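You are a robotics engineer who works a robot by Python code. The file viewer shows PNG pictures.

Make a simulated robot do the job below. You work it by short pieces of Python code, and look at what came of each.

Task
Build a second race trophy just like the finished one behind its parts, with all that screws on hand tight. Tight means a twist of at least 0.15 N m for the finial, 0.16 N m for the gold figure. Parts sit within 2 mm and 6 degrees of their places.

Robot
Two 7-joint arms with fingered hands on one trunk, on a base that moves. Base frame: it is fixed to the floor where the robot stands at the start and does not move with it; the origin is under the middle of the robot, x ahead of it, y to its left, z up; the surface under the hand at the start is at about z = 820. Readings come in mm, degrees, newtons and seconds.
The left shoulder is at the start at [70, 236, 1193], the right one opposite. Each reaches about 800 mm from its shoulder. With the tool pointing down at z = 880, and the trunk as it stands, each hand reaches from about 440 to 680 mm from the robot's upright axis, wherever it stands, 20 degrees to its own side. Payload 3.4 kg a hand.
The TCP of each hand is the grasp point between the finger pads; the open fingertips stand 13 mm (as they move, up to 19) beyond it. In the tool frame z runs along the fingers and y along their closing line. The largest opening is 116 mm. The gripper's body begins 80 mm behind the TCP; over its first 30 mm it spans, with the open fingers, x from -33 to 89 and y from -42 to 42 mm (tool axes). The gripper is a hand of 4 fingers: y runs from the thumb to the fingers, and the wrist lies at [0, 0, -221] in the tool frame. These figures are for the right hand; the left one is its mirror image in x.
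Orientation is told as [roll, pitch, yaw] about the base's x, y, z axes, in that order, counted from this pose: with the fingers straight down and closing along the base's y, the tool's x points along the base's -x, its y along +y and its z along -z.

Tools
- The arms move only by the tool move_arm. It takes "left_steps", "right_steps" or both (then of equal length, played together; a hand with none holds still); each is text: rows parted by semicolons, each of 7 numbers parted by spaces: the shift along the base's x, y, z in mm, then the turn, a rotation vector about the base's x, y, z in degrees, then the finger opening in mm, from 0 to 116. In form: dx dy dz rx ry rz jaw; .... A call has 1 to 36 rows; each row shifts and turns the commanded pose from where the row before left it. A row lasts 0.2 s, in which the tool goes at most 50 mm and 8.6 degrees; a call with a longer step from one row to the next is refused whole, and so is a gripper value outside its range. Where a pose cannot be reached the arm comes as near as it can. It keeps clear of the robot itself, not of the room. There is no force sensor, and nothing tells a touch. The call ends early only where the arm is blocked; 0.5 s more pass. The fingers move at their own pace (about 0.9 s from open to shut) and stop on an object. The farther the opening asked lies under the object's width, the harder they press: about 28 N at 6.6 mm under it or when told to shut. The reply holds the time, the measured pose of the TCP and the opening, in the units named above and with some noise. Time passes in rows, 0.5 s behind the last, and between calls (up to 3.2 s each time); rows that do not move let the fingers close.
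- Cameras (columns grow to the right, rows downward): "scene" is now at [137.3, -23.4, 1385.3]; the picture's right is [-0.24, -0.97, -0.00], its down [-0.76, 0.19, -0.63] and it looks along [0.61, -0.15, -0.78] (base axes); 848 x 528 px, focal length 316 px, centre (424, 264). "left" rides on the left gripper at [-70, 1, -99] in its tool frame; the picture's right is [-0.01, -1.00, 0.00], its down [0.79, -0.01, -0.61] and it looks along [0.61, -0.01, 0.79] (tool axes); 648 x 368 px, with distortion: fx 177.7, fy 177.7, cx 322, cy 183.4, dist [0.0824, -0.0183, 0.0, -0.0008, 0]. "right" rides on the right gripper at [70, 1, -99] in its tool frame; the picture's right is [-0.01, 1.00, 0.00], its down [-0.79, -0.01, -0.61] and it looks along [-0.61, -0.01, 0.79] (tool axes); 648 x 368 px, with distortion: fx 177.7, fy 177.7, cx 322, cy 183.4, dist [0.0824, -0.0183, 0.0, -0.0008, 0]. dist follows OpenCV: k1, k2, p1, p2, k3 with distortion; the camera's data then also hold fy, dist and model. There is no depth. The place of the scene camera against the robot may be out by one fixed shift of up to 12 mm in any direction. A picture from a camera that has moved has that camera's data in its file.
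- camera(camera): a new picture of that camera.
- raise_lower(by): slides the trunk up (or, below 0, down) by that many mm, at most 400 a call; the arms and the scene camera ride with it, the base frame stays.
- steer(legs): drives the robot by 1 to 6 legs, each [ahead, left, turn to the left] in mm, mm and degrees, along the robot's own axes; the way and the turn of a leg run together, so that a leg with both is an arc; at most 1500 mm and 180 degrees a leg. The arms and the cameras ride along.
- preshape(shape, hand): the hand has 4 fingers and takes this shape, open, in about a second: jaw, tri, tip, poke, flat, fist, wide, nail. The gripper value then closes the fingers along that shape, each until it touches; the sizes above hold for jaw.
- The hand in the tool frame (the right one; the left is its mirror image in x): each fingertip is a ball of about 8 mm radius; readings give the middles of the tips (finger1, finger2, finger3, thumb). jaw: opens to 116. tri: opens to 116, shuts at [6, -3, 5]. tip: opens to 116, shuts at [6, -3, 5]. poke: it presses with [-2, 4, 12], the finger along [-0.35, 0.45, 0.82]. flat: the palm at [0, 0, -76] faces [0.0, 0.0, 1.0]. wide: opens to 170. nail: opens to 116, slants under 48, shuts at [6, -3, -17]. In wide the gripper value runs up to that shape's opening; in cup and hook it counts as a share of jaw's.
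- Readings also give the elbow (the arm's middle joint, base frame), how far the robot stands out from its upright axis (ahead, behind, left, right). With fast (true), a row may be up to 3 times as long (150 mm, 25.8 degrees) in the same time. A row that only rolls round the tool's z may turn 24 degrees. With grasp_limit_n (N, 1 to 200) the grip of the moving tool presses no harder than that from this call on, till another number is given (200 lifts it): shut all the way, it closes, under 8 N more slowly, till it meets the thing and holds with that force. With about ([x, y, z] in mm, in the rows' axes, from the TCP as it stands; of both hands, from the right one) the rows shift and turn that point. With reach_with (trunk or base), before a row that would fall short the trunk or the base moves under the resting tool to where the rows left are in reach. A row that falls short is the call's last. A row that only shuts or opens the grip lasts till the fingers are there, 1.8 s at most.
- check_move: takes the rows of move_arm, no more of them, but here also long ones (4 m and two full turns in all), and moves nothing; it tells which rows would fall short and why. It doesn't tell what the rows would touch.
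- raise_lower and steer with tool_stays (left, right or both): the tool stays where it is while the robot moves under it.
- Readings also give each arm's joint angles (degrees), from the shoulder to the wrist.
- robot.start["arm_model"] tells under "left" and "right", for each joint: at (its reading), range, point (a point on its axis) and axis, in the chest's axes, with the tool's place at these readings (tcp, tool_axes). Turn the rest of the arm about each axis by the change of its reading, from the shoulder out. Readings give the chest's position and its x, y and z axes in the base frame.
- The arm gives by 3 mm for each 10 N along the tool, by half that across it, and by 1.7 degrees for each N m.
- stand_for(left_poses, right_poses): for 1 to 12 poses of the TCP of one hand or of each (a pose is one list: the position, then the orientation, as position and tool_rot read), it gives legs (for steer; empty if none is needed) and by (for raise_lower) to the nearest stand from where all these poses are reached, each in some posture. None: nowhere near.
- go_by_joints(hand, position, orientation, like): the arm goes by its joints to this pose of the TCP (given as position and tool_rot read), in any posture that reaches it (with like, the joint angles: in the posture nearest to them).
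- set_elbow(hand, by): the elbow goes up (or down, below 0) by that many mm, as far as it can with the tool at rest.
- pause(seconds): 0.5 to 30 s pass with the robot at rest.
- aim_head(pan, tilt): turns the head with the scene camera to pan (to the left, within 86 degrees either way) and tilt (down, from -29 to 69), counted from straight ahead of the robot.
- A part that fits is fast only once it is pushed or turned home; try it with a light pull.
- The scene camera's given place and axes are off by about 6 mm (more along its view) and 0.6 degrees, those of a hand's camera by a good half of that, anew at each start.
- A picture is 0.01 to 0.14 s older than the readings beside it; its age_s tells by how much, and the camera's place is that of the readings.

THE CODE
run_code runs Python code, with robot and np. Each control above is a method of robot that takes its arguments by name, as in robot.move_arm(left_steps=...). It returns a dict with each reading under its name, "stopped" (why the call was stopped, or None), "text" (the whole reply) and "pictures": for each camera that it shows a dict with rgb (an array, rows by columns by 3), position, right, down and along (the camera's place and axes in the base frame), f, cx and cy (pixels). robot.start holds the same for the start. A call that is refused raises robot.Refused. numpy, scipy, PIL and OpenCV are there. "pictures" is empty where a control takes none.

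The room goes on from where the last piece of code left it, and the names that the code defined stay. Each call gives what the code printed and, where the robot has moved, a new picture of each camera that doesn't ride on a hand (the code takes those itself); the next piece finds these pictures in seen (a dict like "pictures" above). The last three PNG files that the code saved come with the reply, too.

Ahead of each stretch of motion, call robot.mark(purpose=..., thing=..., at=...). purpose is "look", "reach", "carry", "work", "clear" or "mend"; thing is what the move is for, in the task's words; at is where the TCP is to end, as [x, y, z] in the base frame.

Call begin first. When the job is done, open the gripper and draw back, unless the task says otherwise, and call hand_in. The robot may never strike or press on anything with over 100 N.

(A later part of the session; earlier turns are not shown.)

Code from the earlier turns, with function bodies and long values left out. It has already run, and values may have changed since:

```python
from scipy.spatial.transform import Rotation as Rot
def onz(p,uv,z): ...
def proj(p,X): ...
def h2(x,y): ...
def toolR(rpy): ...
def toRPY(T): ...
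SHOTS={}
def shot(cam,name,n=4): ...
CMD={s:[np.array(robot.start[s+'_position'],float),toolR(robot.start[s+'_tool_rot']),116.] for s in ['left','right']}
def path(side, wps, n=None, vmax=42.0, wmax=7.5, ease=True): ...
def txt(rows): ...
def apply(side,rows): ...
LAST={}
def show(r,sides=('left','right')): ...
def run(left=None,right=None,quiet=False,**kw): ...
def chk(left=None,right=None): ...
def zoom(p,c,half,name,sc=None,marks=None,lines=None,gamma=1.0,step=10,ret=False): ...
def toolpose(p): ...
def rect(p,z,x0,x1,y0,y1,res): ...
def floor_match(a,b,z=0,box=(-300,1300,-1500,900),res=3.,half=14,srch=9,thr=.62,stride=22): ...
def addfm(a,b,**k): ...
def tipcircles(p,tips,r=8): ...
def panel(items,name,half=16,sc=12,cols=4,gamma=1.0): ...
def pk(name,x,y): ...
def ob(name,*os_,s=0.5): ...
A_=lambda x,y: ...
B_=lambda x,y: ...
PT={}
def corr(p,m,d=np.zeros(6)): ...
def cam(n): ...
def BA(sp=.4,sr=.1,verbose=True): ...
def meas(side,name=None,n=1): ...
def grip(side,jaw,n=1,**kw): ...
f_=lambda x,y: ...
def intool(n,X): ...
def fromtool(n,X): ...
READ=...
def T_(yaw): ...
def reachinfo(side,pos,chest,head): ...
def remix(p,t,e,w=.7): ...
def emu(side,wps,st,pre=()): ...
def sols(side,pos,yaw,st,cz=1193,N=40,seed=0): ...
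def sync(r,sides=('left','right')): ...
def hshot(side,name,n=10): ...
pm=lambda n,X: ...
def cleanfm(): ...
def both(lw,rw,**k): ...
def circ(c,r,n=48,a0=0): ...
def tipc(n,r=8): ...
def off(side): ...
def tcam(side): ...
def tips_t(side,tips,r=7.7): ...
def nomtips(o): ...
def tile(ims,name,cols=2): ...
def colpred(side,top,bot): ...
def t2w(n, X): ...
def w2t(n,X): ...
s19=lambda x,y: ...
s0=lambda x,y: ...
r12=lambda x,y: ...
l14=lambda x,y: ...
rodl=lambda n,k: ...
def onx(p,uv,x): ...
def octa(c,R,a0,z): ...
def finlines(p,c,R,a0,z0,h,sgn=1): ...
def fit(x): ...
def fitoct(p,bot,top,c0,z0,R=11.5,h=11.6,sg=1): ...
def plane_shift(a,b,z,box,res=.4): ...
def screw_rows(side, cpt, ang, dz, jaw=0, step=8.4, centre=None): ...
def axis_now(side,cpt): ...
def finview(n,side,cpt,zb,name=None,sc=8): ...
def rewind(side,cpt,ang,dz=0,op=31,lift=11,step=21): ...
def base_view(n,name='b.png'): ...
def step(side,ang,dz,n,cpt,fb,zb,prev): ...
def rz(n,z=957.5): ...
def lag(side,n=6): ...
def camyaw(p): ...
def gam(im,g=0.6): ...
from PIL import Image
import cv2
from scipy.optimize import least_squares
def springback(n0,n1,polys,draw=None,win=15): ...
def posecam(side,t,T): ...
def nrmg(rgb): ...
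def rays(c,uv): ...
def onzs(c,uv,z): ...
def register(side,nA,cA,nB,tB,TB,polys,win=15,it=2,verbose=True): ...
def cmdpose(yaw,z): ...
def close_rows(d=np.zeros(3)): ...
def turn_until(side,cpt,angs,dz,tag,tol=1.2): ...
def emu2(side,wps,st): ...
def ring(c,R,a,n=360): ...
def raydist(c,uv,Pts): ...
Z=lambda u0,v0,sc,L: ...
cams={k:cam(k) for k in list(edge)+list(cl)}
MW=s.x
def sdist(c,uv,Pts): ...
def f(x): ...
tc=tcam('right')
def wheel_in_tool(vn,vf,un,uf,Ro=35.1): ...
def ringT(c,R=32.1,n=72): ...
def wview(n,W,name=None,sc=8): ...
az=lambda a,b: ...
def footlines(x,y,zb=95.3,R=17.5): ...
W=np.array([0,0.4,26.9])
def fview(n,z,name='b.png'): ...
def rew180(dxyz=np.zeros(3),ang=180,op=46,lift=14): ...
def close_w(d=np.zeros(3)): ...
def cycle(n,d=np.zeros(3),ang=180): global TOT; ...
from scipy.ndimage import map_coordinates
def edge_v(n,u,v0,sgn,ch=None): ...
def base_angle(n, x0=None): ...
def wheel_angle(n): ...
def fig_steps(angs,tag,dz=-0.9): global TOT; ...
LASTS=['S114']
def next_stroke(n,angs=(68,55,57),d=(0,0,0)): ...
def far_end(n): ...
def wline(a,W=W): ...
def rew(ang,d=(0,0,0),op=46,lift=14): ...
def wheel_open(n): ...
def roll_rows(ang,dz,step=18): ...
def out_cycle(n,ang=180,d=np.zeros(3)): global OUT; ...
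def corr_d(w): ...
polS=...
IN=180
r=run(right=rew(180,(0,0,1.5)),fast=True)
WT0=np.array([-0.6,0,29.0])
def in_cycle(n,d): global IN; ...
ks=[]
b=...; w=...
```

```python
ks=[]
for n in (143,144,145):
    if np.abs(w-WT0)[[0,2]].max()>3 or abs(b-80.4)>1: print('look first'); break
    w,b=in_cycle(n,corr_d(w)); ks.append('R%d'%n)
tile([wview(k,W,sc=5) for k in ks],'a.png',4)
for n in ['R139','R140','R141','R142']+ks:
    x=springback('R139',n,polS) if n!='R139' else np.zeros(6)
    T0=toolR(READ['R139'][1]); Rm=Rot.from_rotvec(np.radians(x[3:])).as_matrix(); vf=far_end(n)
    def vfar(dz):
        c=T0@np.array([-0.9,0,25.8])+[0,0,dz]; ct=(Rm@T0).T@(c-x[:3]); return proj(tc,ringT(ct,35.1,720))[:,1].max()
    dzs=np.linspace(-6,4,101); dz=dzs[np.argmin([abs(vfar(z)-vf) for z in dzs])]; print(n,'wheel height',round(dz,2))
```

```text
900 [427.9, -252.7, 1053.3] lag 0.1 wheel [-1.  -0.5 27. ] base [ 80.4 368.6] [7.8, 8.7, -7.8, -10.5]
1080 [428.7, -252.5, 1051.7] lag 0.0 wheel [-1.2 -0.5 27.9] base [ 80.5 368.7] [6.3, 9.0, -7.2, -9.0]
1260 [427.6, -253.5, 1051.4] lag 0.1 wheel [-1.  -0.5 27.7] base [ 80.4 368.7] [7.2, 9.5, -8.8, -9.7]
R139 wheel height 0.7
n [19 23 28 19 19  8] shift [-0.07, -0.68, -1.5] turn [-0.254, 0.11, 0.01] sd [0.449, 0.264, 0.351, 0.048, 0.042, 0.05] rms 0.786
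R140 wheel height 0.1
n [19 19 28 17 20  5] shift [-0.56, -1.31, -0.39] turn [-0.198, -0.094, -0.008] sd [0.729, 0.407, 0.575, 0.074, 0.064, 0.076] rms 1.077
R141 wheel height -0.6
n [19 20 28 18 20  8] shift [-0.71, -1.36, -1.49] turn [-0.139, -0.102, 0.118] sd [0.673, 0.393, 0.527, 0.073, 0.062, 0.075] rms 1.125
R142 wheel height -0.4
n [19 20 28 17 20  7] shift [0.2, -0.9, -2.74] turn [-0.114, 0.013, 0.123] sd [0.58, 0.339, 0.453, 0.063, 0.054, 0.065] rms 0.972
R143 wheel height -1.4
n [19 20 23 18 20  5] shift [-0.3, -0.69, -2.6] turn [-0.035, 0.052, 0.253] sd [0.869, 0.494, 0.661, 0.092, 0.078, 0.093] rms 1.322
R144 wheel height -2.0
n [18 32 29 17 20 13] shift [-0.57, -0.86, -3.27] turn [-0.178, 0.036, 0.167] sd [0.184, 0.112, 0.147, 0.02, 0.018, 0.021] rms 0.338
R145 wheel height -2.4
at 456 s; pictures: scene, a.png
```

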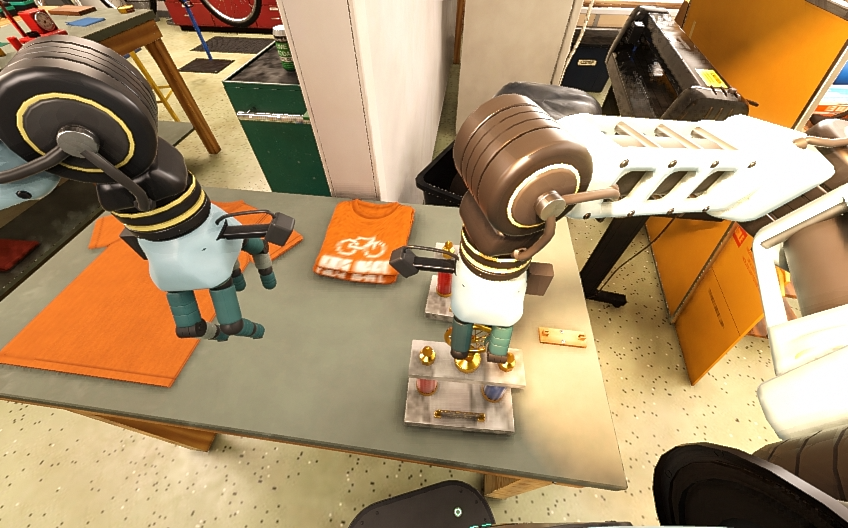

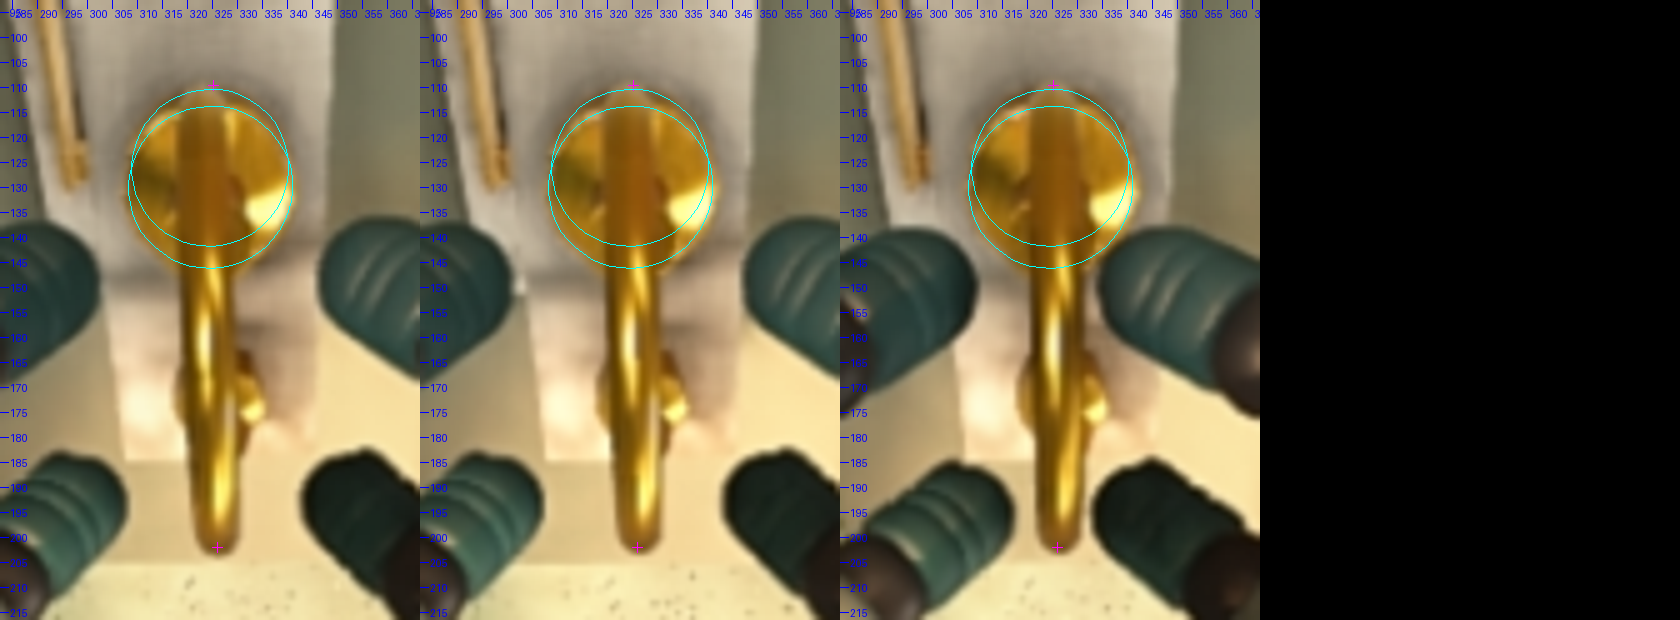

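```python
robot.mark(purpose='work',thing='gold figure',at=[427,-252,1051])
c=close_w(corr_d(w)); c[1,2]-=1.0
r=run(right=np.vstack([c,[[0,0,-0.8,0,0,0,0]]]),quiet=True); print(r['right_fingertips'])
CF=[0,0]; TOT=IN; LASTS[0]='S145'
names,res=fig_steps([90,58,20],'146')
tile([wview('R'+k,W,sc=5) for k in names],'a.png',3); fview('S'+names[-1],957.5)
```

```text
[[19.0, 8.0, 2.9], [-19.0, 7.8, 4.3], [-18.8, -9.0, 3.2], [17.9, -10.1, 2.2]]
1350 yaw 167.4 lag 0.10 tips twist 1.6 wheel 0.3 base [ 80.4 368.8] [427.5, -252.9, 1050.6] [6.8, 7.8, -9.0, -10.1]
1408 yaw 109.4 lag 0.10 tips twist 2.2 wheel 2.3 base [ 80.4 368.6] [427.2, -252.4, 1050.5] [6.8, 7.8, -9.0, -10.9]
1428 yaw 89.2 lag -0.10 tips twist 2.2 wheel 9.4 base [ 80.3 368.7] [426.6, -253.3, 1051.7] [6.8, 7.8, -9.0, -10.9]
b.png u=395.5+x/7, v=297.5+y/7
at 463 s; pictures: scene, a.png, b.png
```

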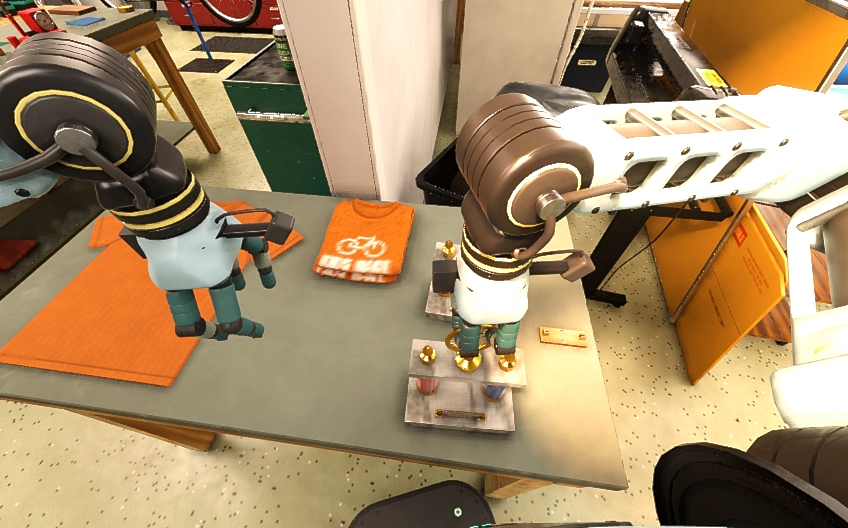

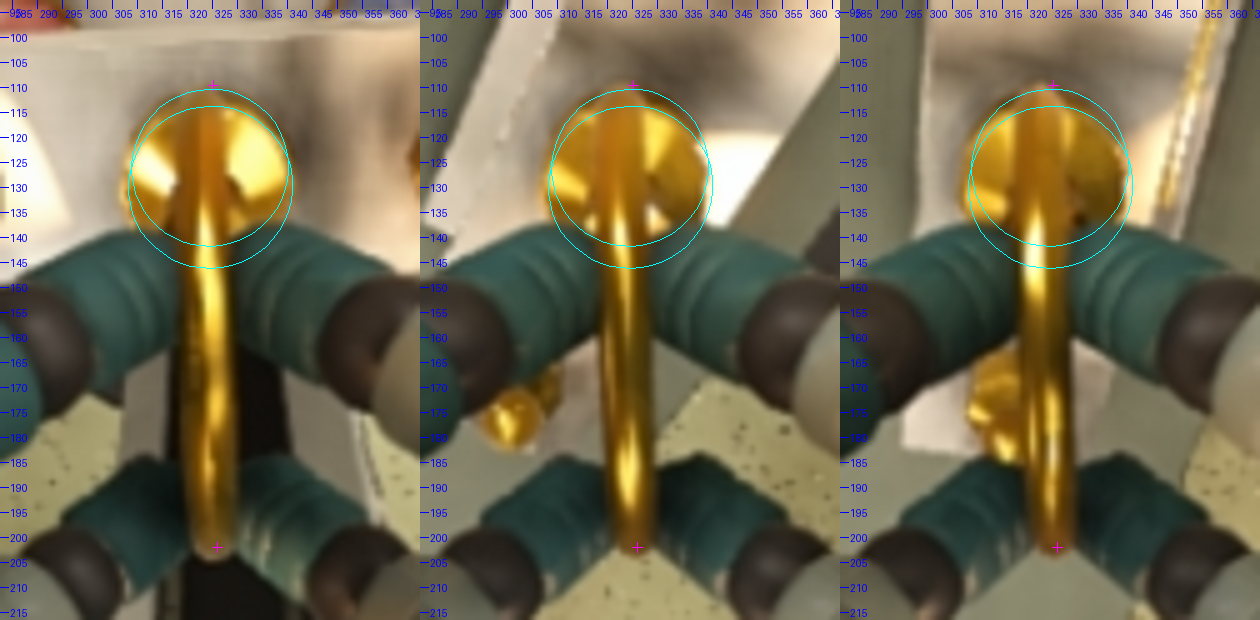

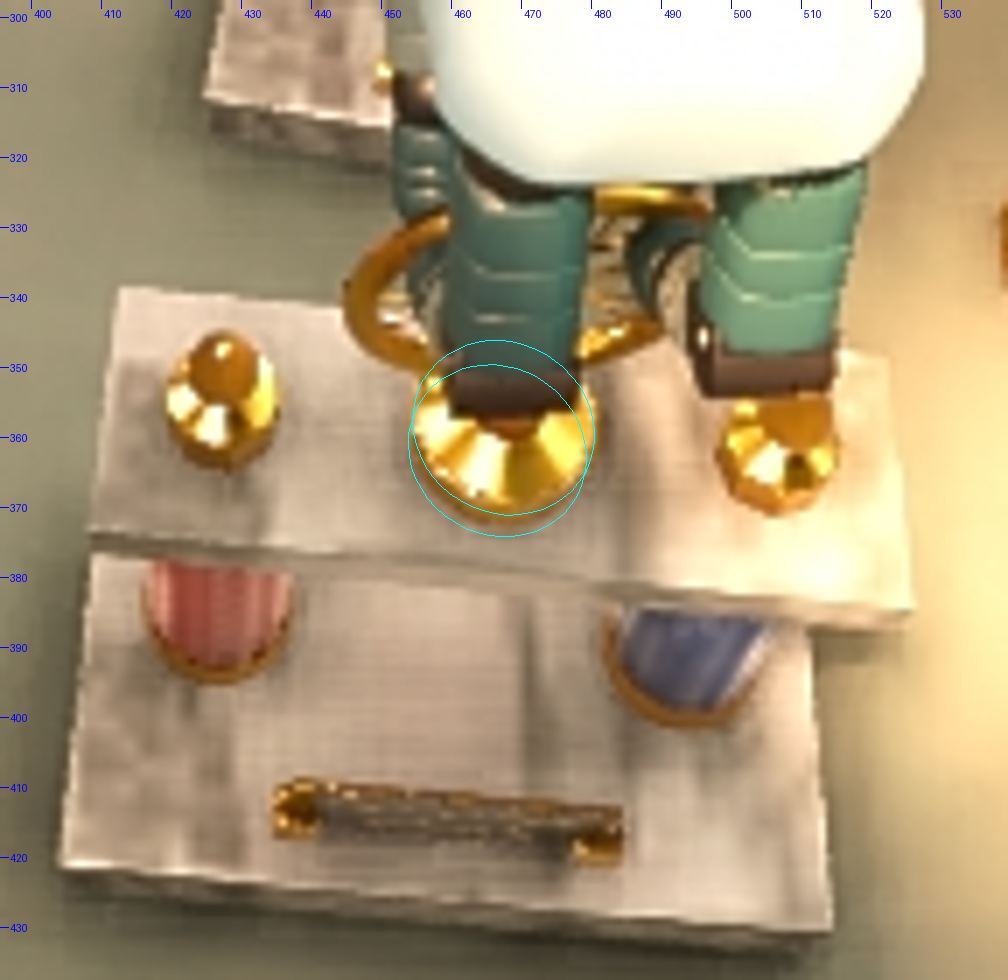

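```python
names,res=fig_steps([12.5],'147')
tile([zoom(k,(324,156),(22,52),None,sc=10,step=5,ret=True,gamma=0.6,lines=wline(a_,[0,-0.8,26.5])) for k,a_ in[('R146a',2),('R146c',2),('R147a',2)]],'a.png',3)
Image.fromarray(SHOTS['R147a']['rgb']).resize((648*2,368*2),Image.BICUBIC).save('c.png')
```

```text
1440.5 yaw 77.5 lag 0.70 tips twist 1.9 wheel -2.8 base [ 80.4 368.8] [426.5, -253.2, 1051.6] [6.8, 7.8, -8.4, -9.9]
resists
at 464 s; pictures: scene, a.png, c.png
```

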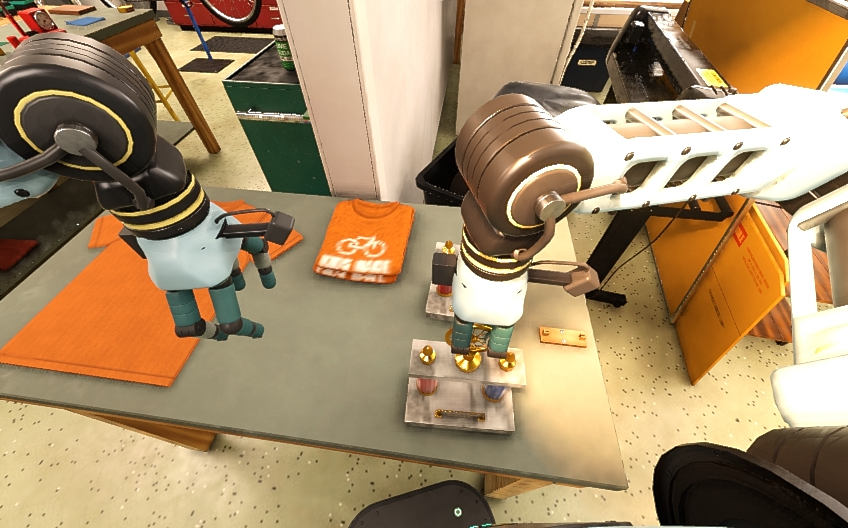

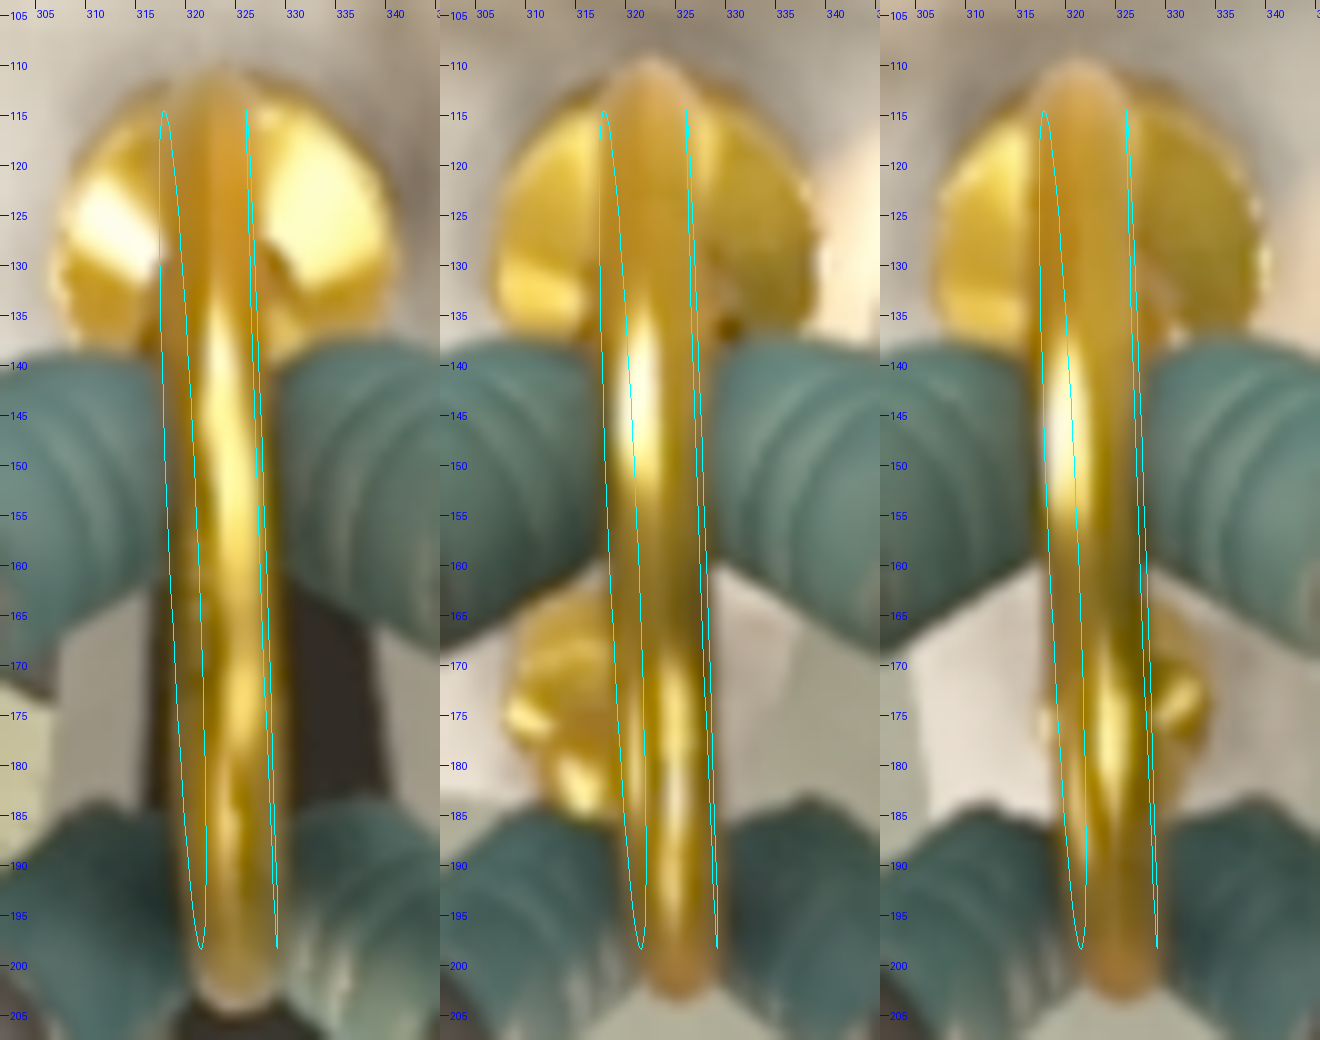

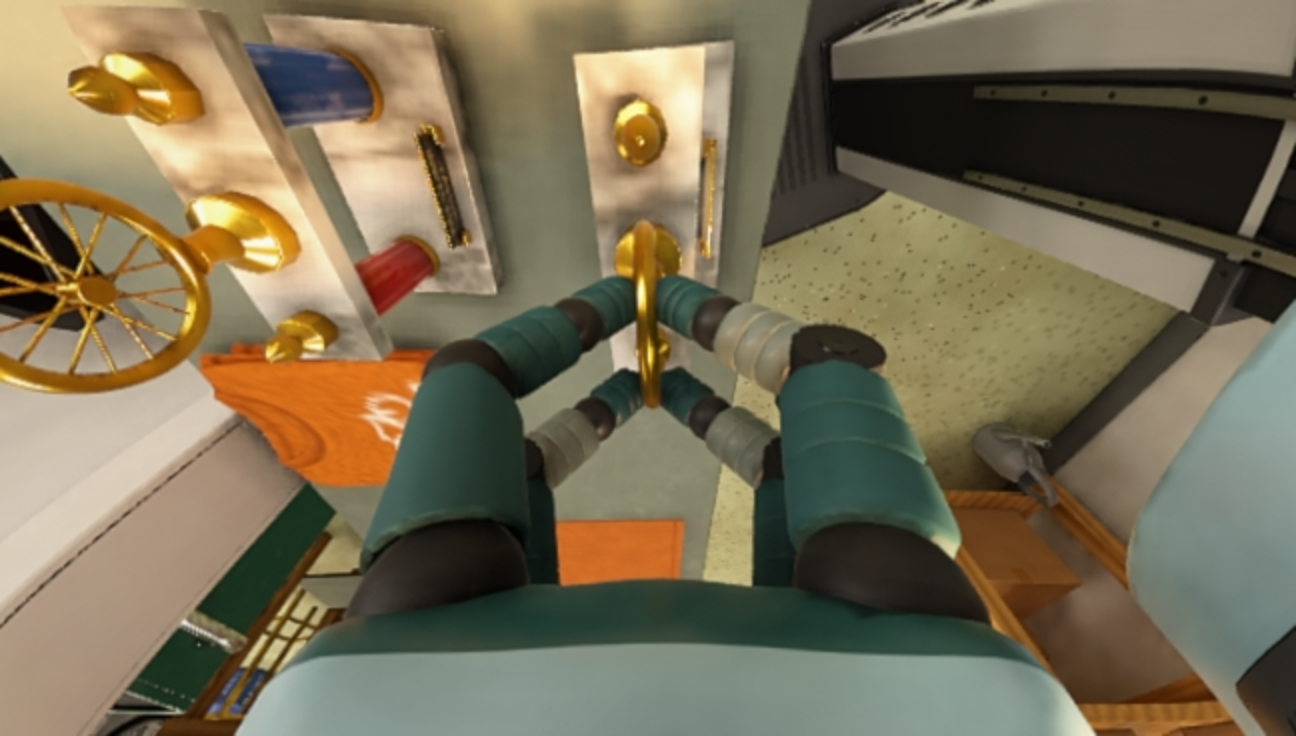

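```python
p147=[([(388,128),(445,100),(580,158),(525,215),(490,208),(465,170),(385,150)],0),([(205,60),(228,60),(238,125),(212,128)],858),([(32,24),(102,24),(102,64),(32,64)],975),([(130,152),(172,152),(172,184),(130,184)],975),([(175,195),(200,195),(195,228),(175,228)],848)]
def true_lag(n,yaw):
    c=posecam('right',np.array(READ[n][0]),T_(yaw)); L=[]
    for k in ['R139a','R140a','R141a','R142a','R143a','R144a','R145a']:
        x=register('right',n,c,k,np.array(READ[k][0]),T_(77.3),p147,verbose=False); L.append(-x[5])
    print(n,'lag',np.round(L,2).tolist(),'mean %.2f deg = %.2f Nm'%(np.mean(L),np.mean(L)/1.7))
true_lag('R147a',76.8)
def plate_in_tool(n):
    g=cv2.cvtColor(SHOTS[n]['rgb'],cv2.COLOR_RGB2GRAY).astype(float); E=[]
    for v in range(34,132,4):
        u0=287.3+(v-28)*13.3/105; us=np.arange(u0-7,u0+7,0.05); pr=np.mean([map_coordinates(g,[np.full_like(us,v+dv),us],order=3) for dv in(-1,0,1)],0); E.append(onz(tc,(us[np.argmax(np.gradient(pr))],v),1051.5-957.5))
    E=np.array(E); return -np.degrees(np.polyfit(E[:,0],E[:,1],1)[0])
print(plate_in_tool('R147a'))
```

```text
R147a lag [0.39, 0.51, 0.75, 0.63, 0.58, 0.58, 0.63] mean 0.58 deg = 0.34 Nm
1.7064983460811116
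at 464 s; pictures: none, as the robot has not moved
```

```python
c=posecam('right',np.array(READ['R147a'][0]),T_(76.8))
for k,yw in [('R146c',89.3),('R146b',109.3),('R121b',84.8),('R119b',84.8),('R117b',84.8),('R115a',117.8)]:
    try:
        x=register('right','R147a',c,k,np.array(READ[k][0]),T_(yw),p147,it=3); print('   lag %.2f'%(x[5]+0.58))
    except Exception as e: print(k,e)
```

```text
R146c n [17, 15, 0, 15, 2] shift [0.3, -0.27, -0.37] turn [0.148, 0.137, -0.692] sd [0.725, 0.077] rms 0.441
   lag -0.11
R146b n [0, 5, 0, 5, 1] shift [-1.69, 0.74, -0.64] turn [-0.07, -0.467, -0.893] sd [5.209, 0.627] rms 1.566
   lag -0.31
R121b n [49, 20, 4, 15, 3] shift [-0.98, -0.27, 0.25] turn [0.14, -0.227, -0.732] sd [0.245, 0.029] rms 0.269
   lag -0.15
R119b n [49, 20, 3, 15, 3] shift [-0.77, -0.54, 0.53] turn [0.266, -0.136, -0.614] sd [0.233, 0.028] rms 0.257
   lag -0.03
R117b n [46, 18, 3, 15, 3] shift [-0.27, -0.15, -0.21] turn [0.107, -0.068, -0.502] sd [0.27, 0.036] rms 0.309
   lag 0.08
R115a n [0, 2] shift [-1.63, -1.62, 0.04] turn [-0.127, 0.064, 0.212] sd [3.114, 0.688] rms 0.191
   lag 0.79
at 464 s; pictures: none, as the robot has not moved
```

```python
robot.mark(purpose='clear',thing='gold figure',at=[410,-440,1130])
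hshot('right','R148',12)
r=grip('right',36)
hshot('right','R149',12)
springback('R148','R149',p147); print('plate in tool',plate_in_tool('R149'))
zoom('R149',(324,156),(22,52),'a.png',sc=10,step=5,gamma=0.6,lines=wline(2.5,[0,-0.5,27]))
p=CMD['right'][0]
rows=path('right',[(p+[0,0,50],None,40),([418,-340,1120],[0,0,70],48),([410,-440,1125],[0,0,60],55)],vmax=36)
chk(right=rows)
r=run(right=rows)
shot('scene','S150',16); hshot('right','R150',16)
zoom('S150',(472,322),(80,118),'b.png',sc=6,step=10)
Image.fromarray(SHOTS['R150']['rgb']).resize((648*2,368*2),Image.BICUBIC).save('c.png')
```

```text
right [427.7, -254.1, 1050.6] [0.1, 0.1, 76.8] open 36.1 | cmd [ 425.7 -251.4 1046.5] [ 0.   0.  76.8] q [100.7, 50.2, -83.9, 139.5, -74.7, 94.0, 112.7]
t 465.7 chest [121.2, -176.7, 1205.1]
n [36 17 19 14] shift [0.1, -0.71, 0.21] turn [-0.013, 0.056, -0.539] sd [1.328, 1.44, 1.063, 0.313, 0.221, 0.293] rms 2.129
plate in tool 2.269995304947581
a.png u=301.5+x/10, v=103.5+y/10
every row is in reach
right fingertips at the last pose, as now bent (base frame): [[381.0, -446.0, 1125.0], [399.0, -413.0, 1125.0], [444.0, -439.0, 1124.0], [425.0, -471.0, 1125.0]]
right [411.0, -440.5, 1130.0] [0.1, 0.3, 60.2] open 54.4 | cmd [ 410. -440. 1125.] [ 0.  0. 60.] q [106.9, 95.5, -66.3, 142.4, -56.8, 115.0, 93.3]
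t 468.5 chest [121.1, -178.1, 1199.0]
b.png u=391.5+x/6, v=203.5+y/6
at 468 s; pictures: scene, a.png, b.png, c.png
```

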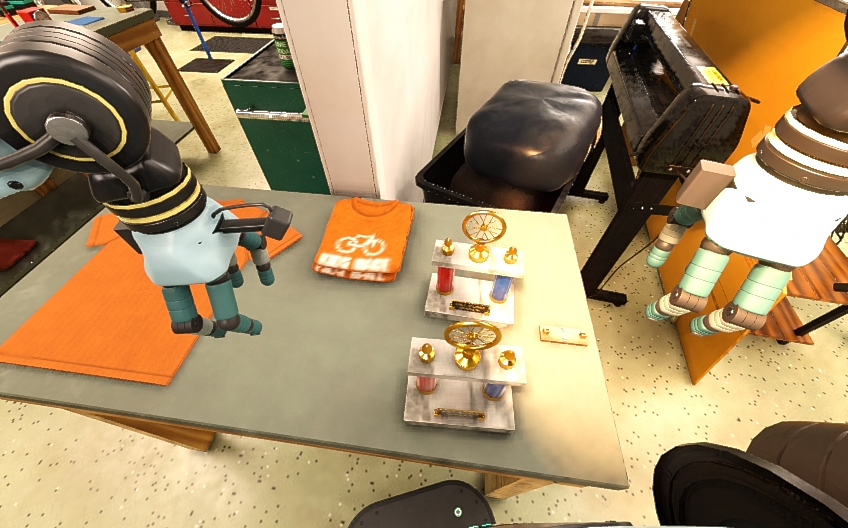

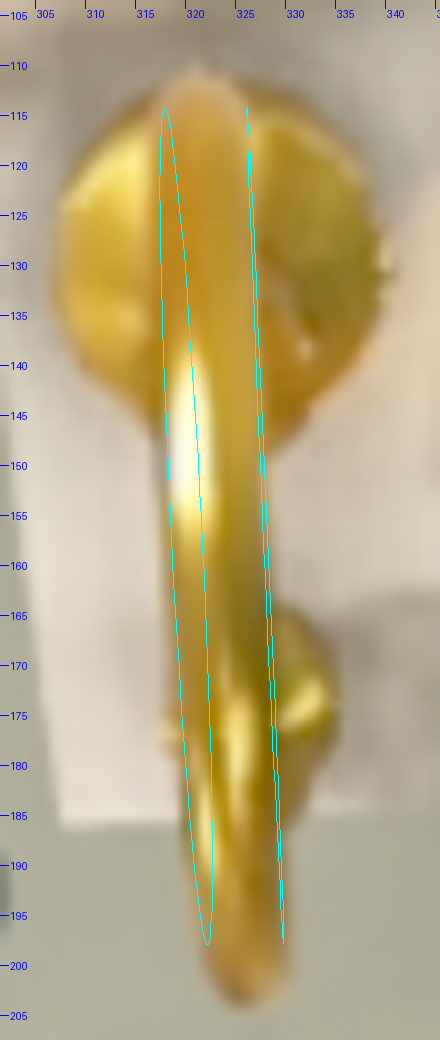

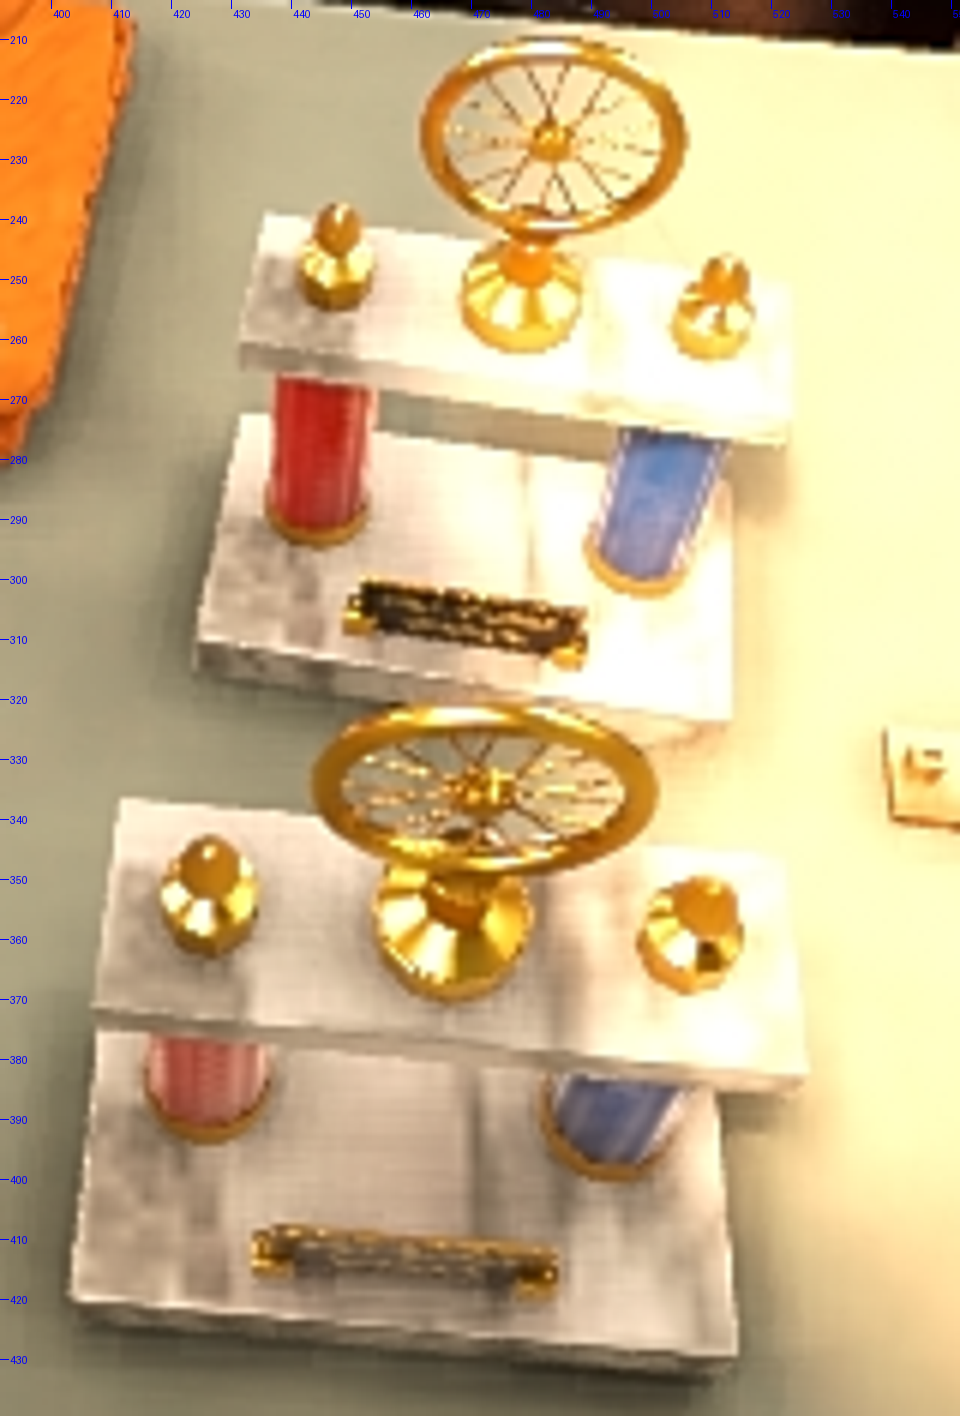

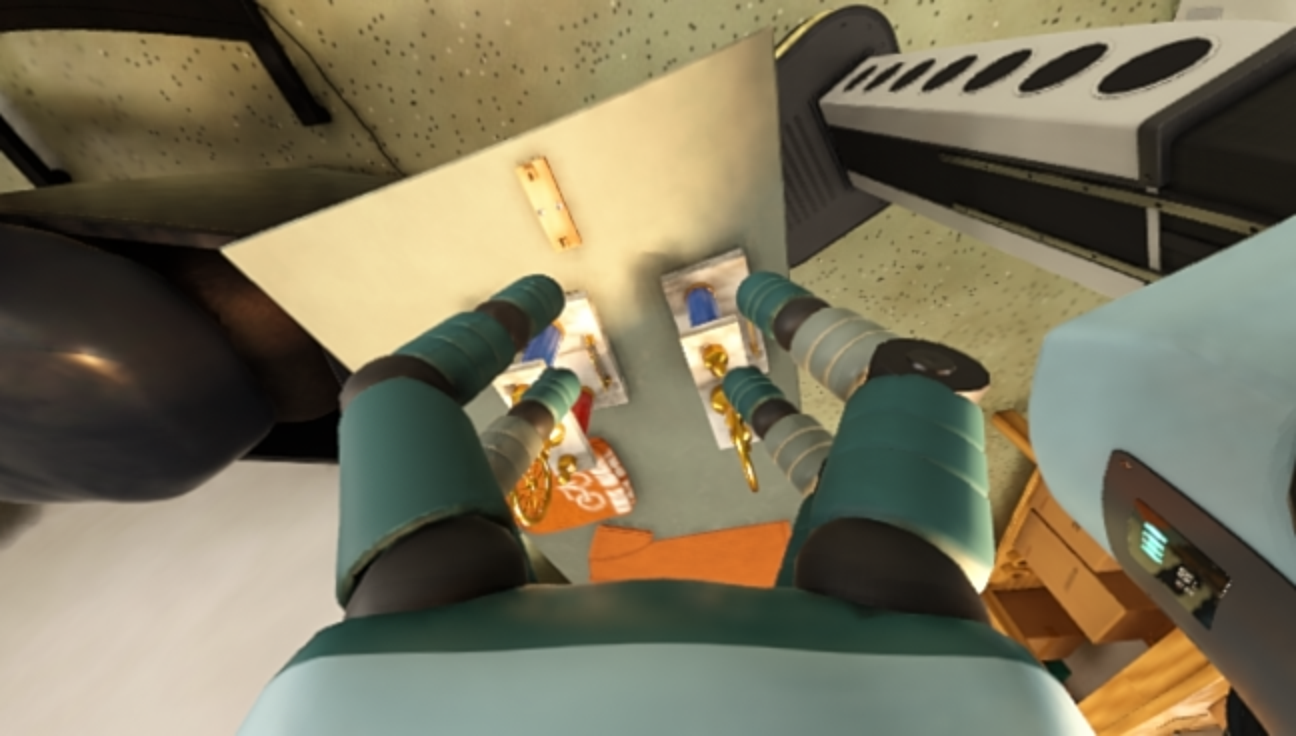

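```python
c=cam('S150'); zz=lambda L:Z(391.5,203.5,6,L)
FLc,FRc=[onz(c,uv,843.5) for uv in zz([(70,1298),(738,1356)])]
mFL,mFR=[onz(c,uv,843.5) for uv in zz([(194,641),(733,719)])]
print('my base',FLc.round(1),FRc.round(1),round(az(FLc,FRc),1),'| model',mFL.round(1),mFR.round(1),round(az(mFL,mFR),1),'was',PT['modelFL'],PT['modelFR'])
def frame(FL,FR):
    ey=(FL-FR)/np.linalg.norm(FL-FR); ex=np.cross(ey,[0,0,1]); return (FL+FR)/2,np.c_[ex,ey,[0,0,1]]
o1,R1=frame(FLc,FRc); o2,R2=frame(mFL,mFR)
# wheel of the new trophy
e3={'S150':zz([(311,780),(340,735),(400,710),(480,702),(570,715),(635,750),(659,795),(630,845),(560,872),(380,845)])}
cams['S150']=c
def f(x):
    Pts=ring(x[:3],MW[3],x[3],1440); return np.r_[[sdist(c,uv,Pts)-3.0 for uv in e3['S150']],(x[2]-1025.9)*0.3]
s=least_squares(f,[427,-253,1026,80],loss='soft_l1',f_scale=0.7); print('wheel',s.x.round(1),'in base axes',((s.x[:3]-o1)@R1).round(1),'model',((MW[:3]-o2)@R2).round(1))
ims=[]
for o_,R_,ctr in((o1,R1,(464,372)),(o2,R2,(472,272))):
    Wd=lambda p:o_+R_@np.array(p,float); xr=51.3; L=[]
    for y in(55,-55): L+= [proj(c,circ(Wd([xr+7.5,y,0.5]),16.3)),proj(c,circ(Wd([xr+7.5,y,114]),11.5))]
    L.append(proj(c,circ(Wd([xr+7.5,0,114]),17.8))); L.append(proj(c,[Wd([xr+7.5+a,b,114]) for a,b in[(26,79.5),(26,-79.5),(-26,-79.5),(-26,79.5),(26,79.5)]]))
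    ims.append(zoom('S150',ctr,(66,62),None,sc=6,step=10,ret=True,lines=L))
tile(ims,'a.png',2)
tile([zoom(k,cc,(42,16),None,sc=14,step=5,ret=True) for k,cc in[('R105',(323,38)),('R106',(322,66)),('R106',(318,180))]],'b.png',1)
```

```text
my base [ 384.1 -156.8  843.5] [ 355.4 -327.1  843.5] 80.4 | model [ 578.8 -206.3  843.5] [ 535.1 -374.4  843.5] 75.4 was [ 580.2 -207.   842.8] [ 534.5 -373.5  841.8]
wheel [ 428.9 -253.5 1024.9   78.9] in base axes [ 60.2  -1.5 181.4] model [ 60.9  -0.5 182.4]
at 468 s; pictures: a.png, b.png
```

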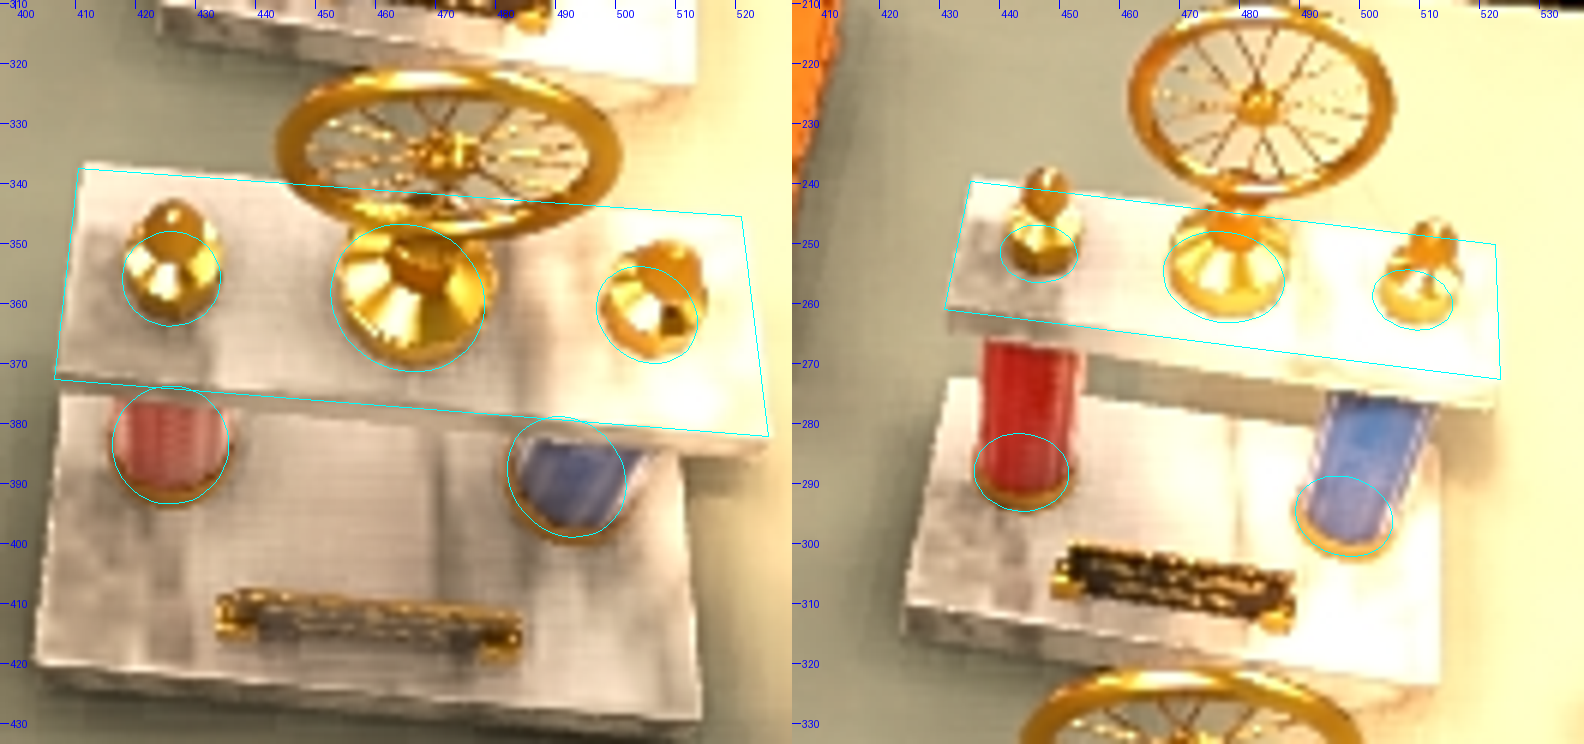

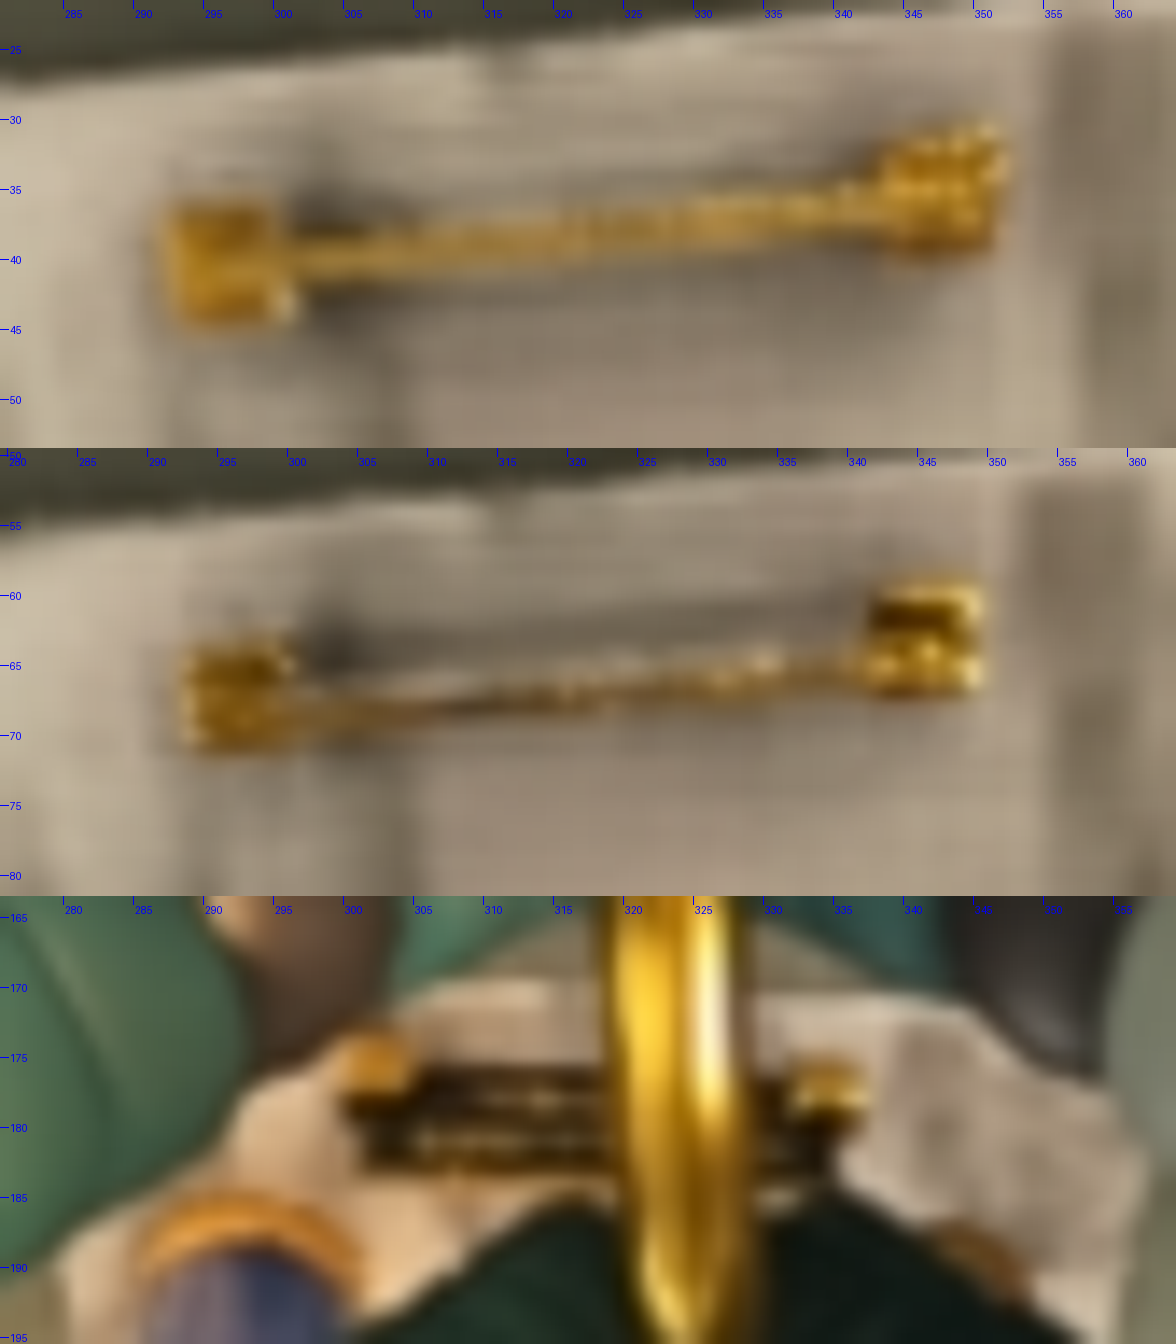

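Request:
hand_in()

```text
Handed in.
```

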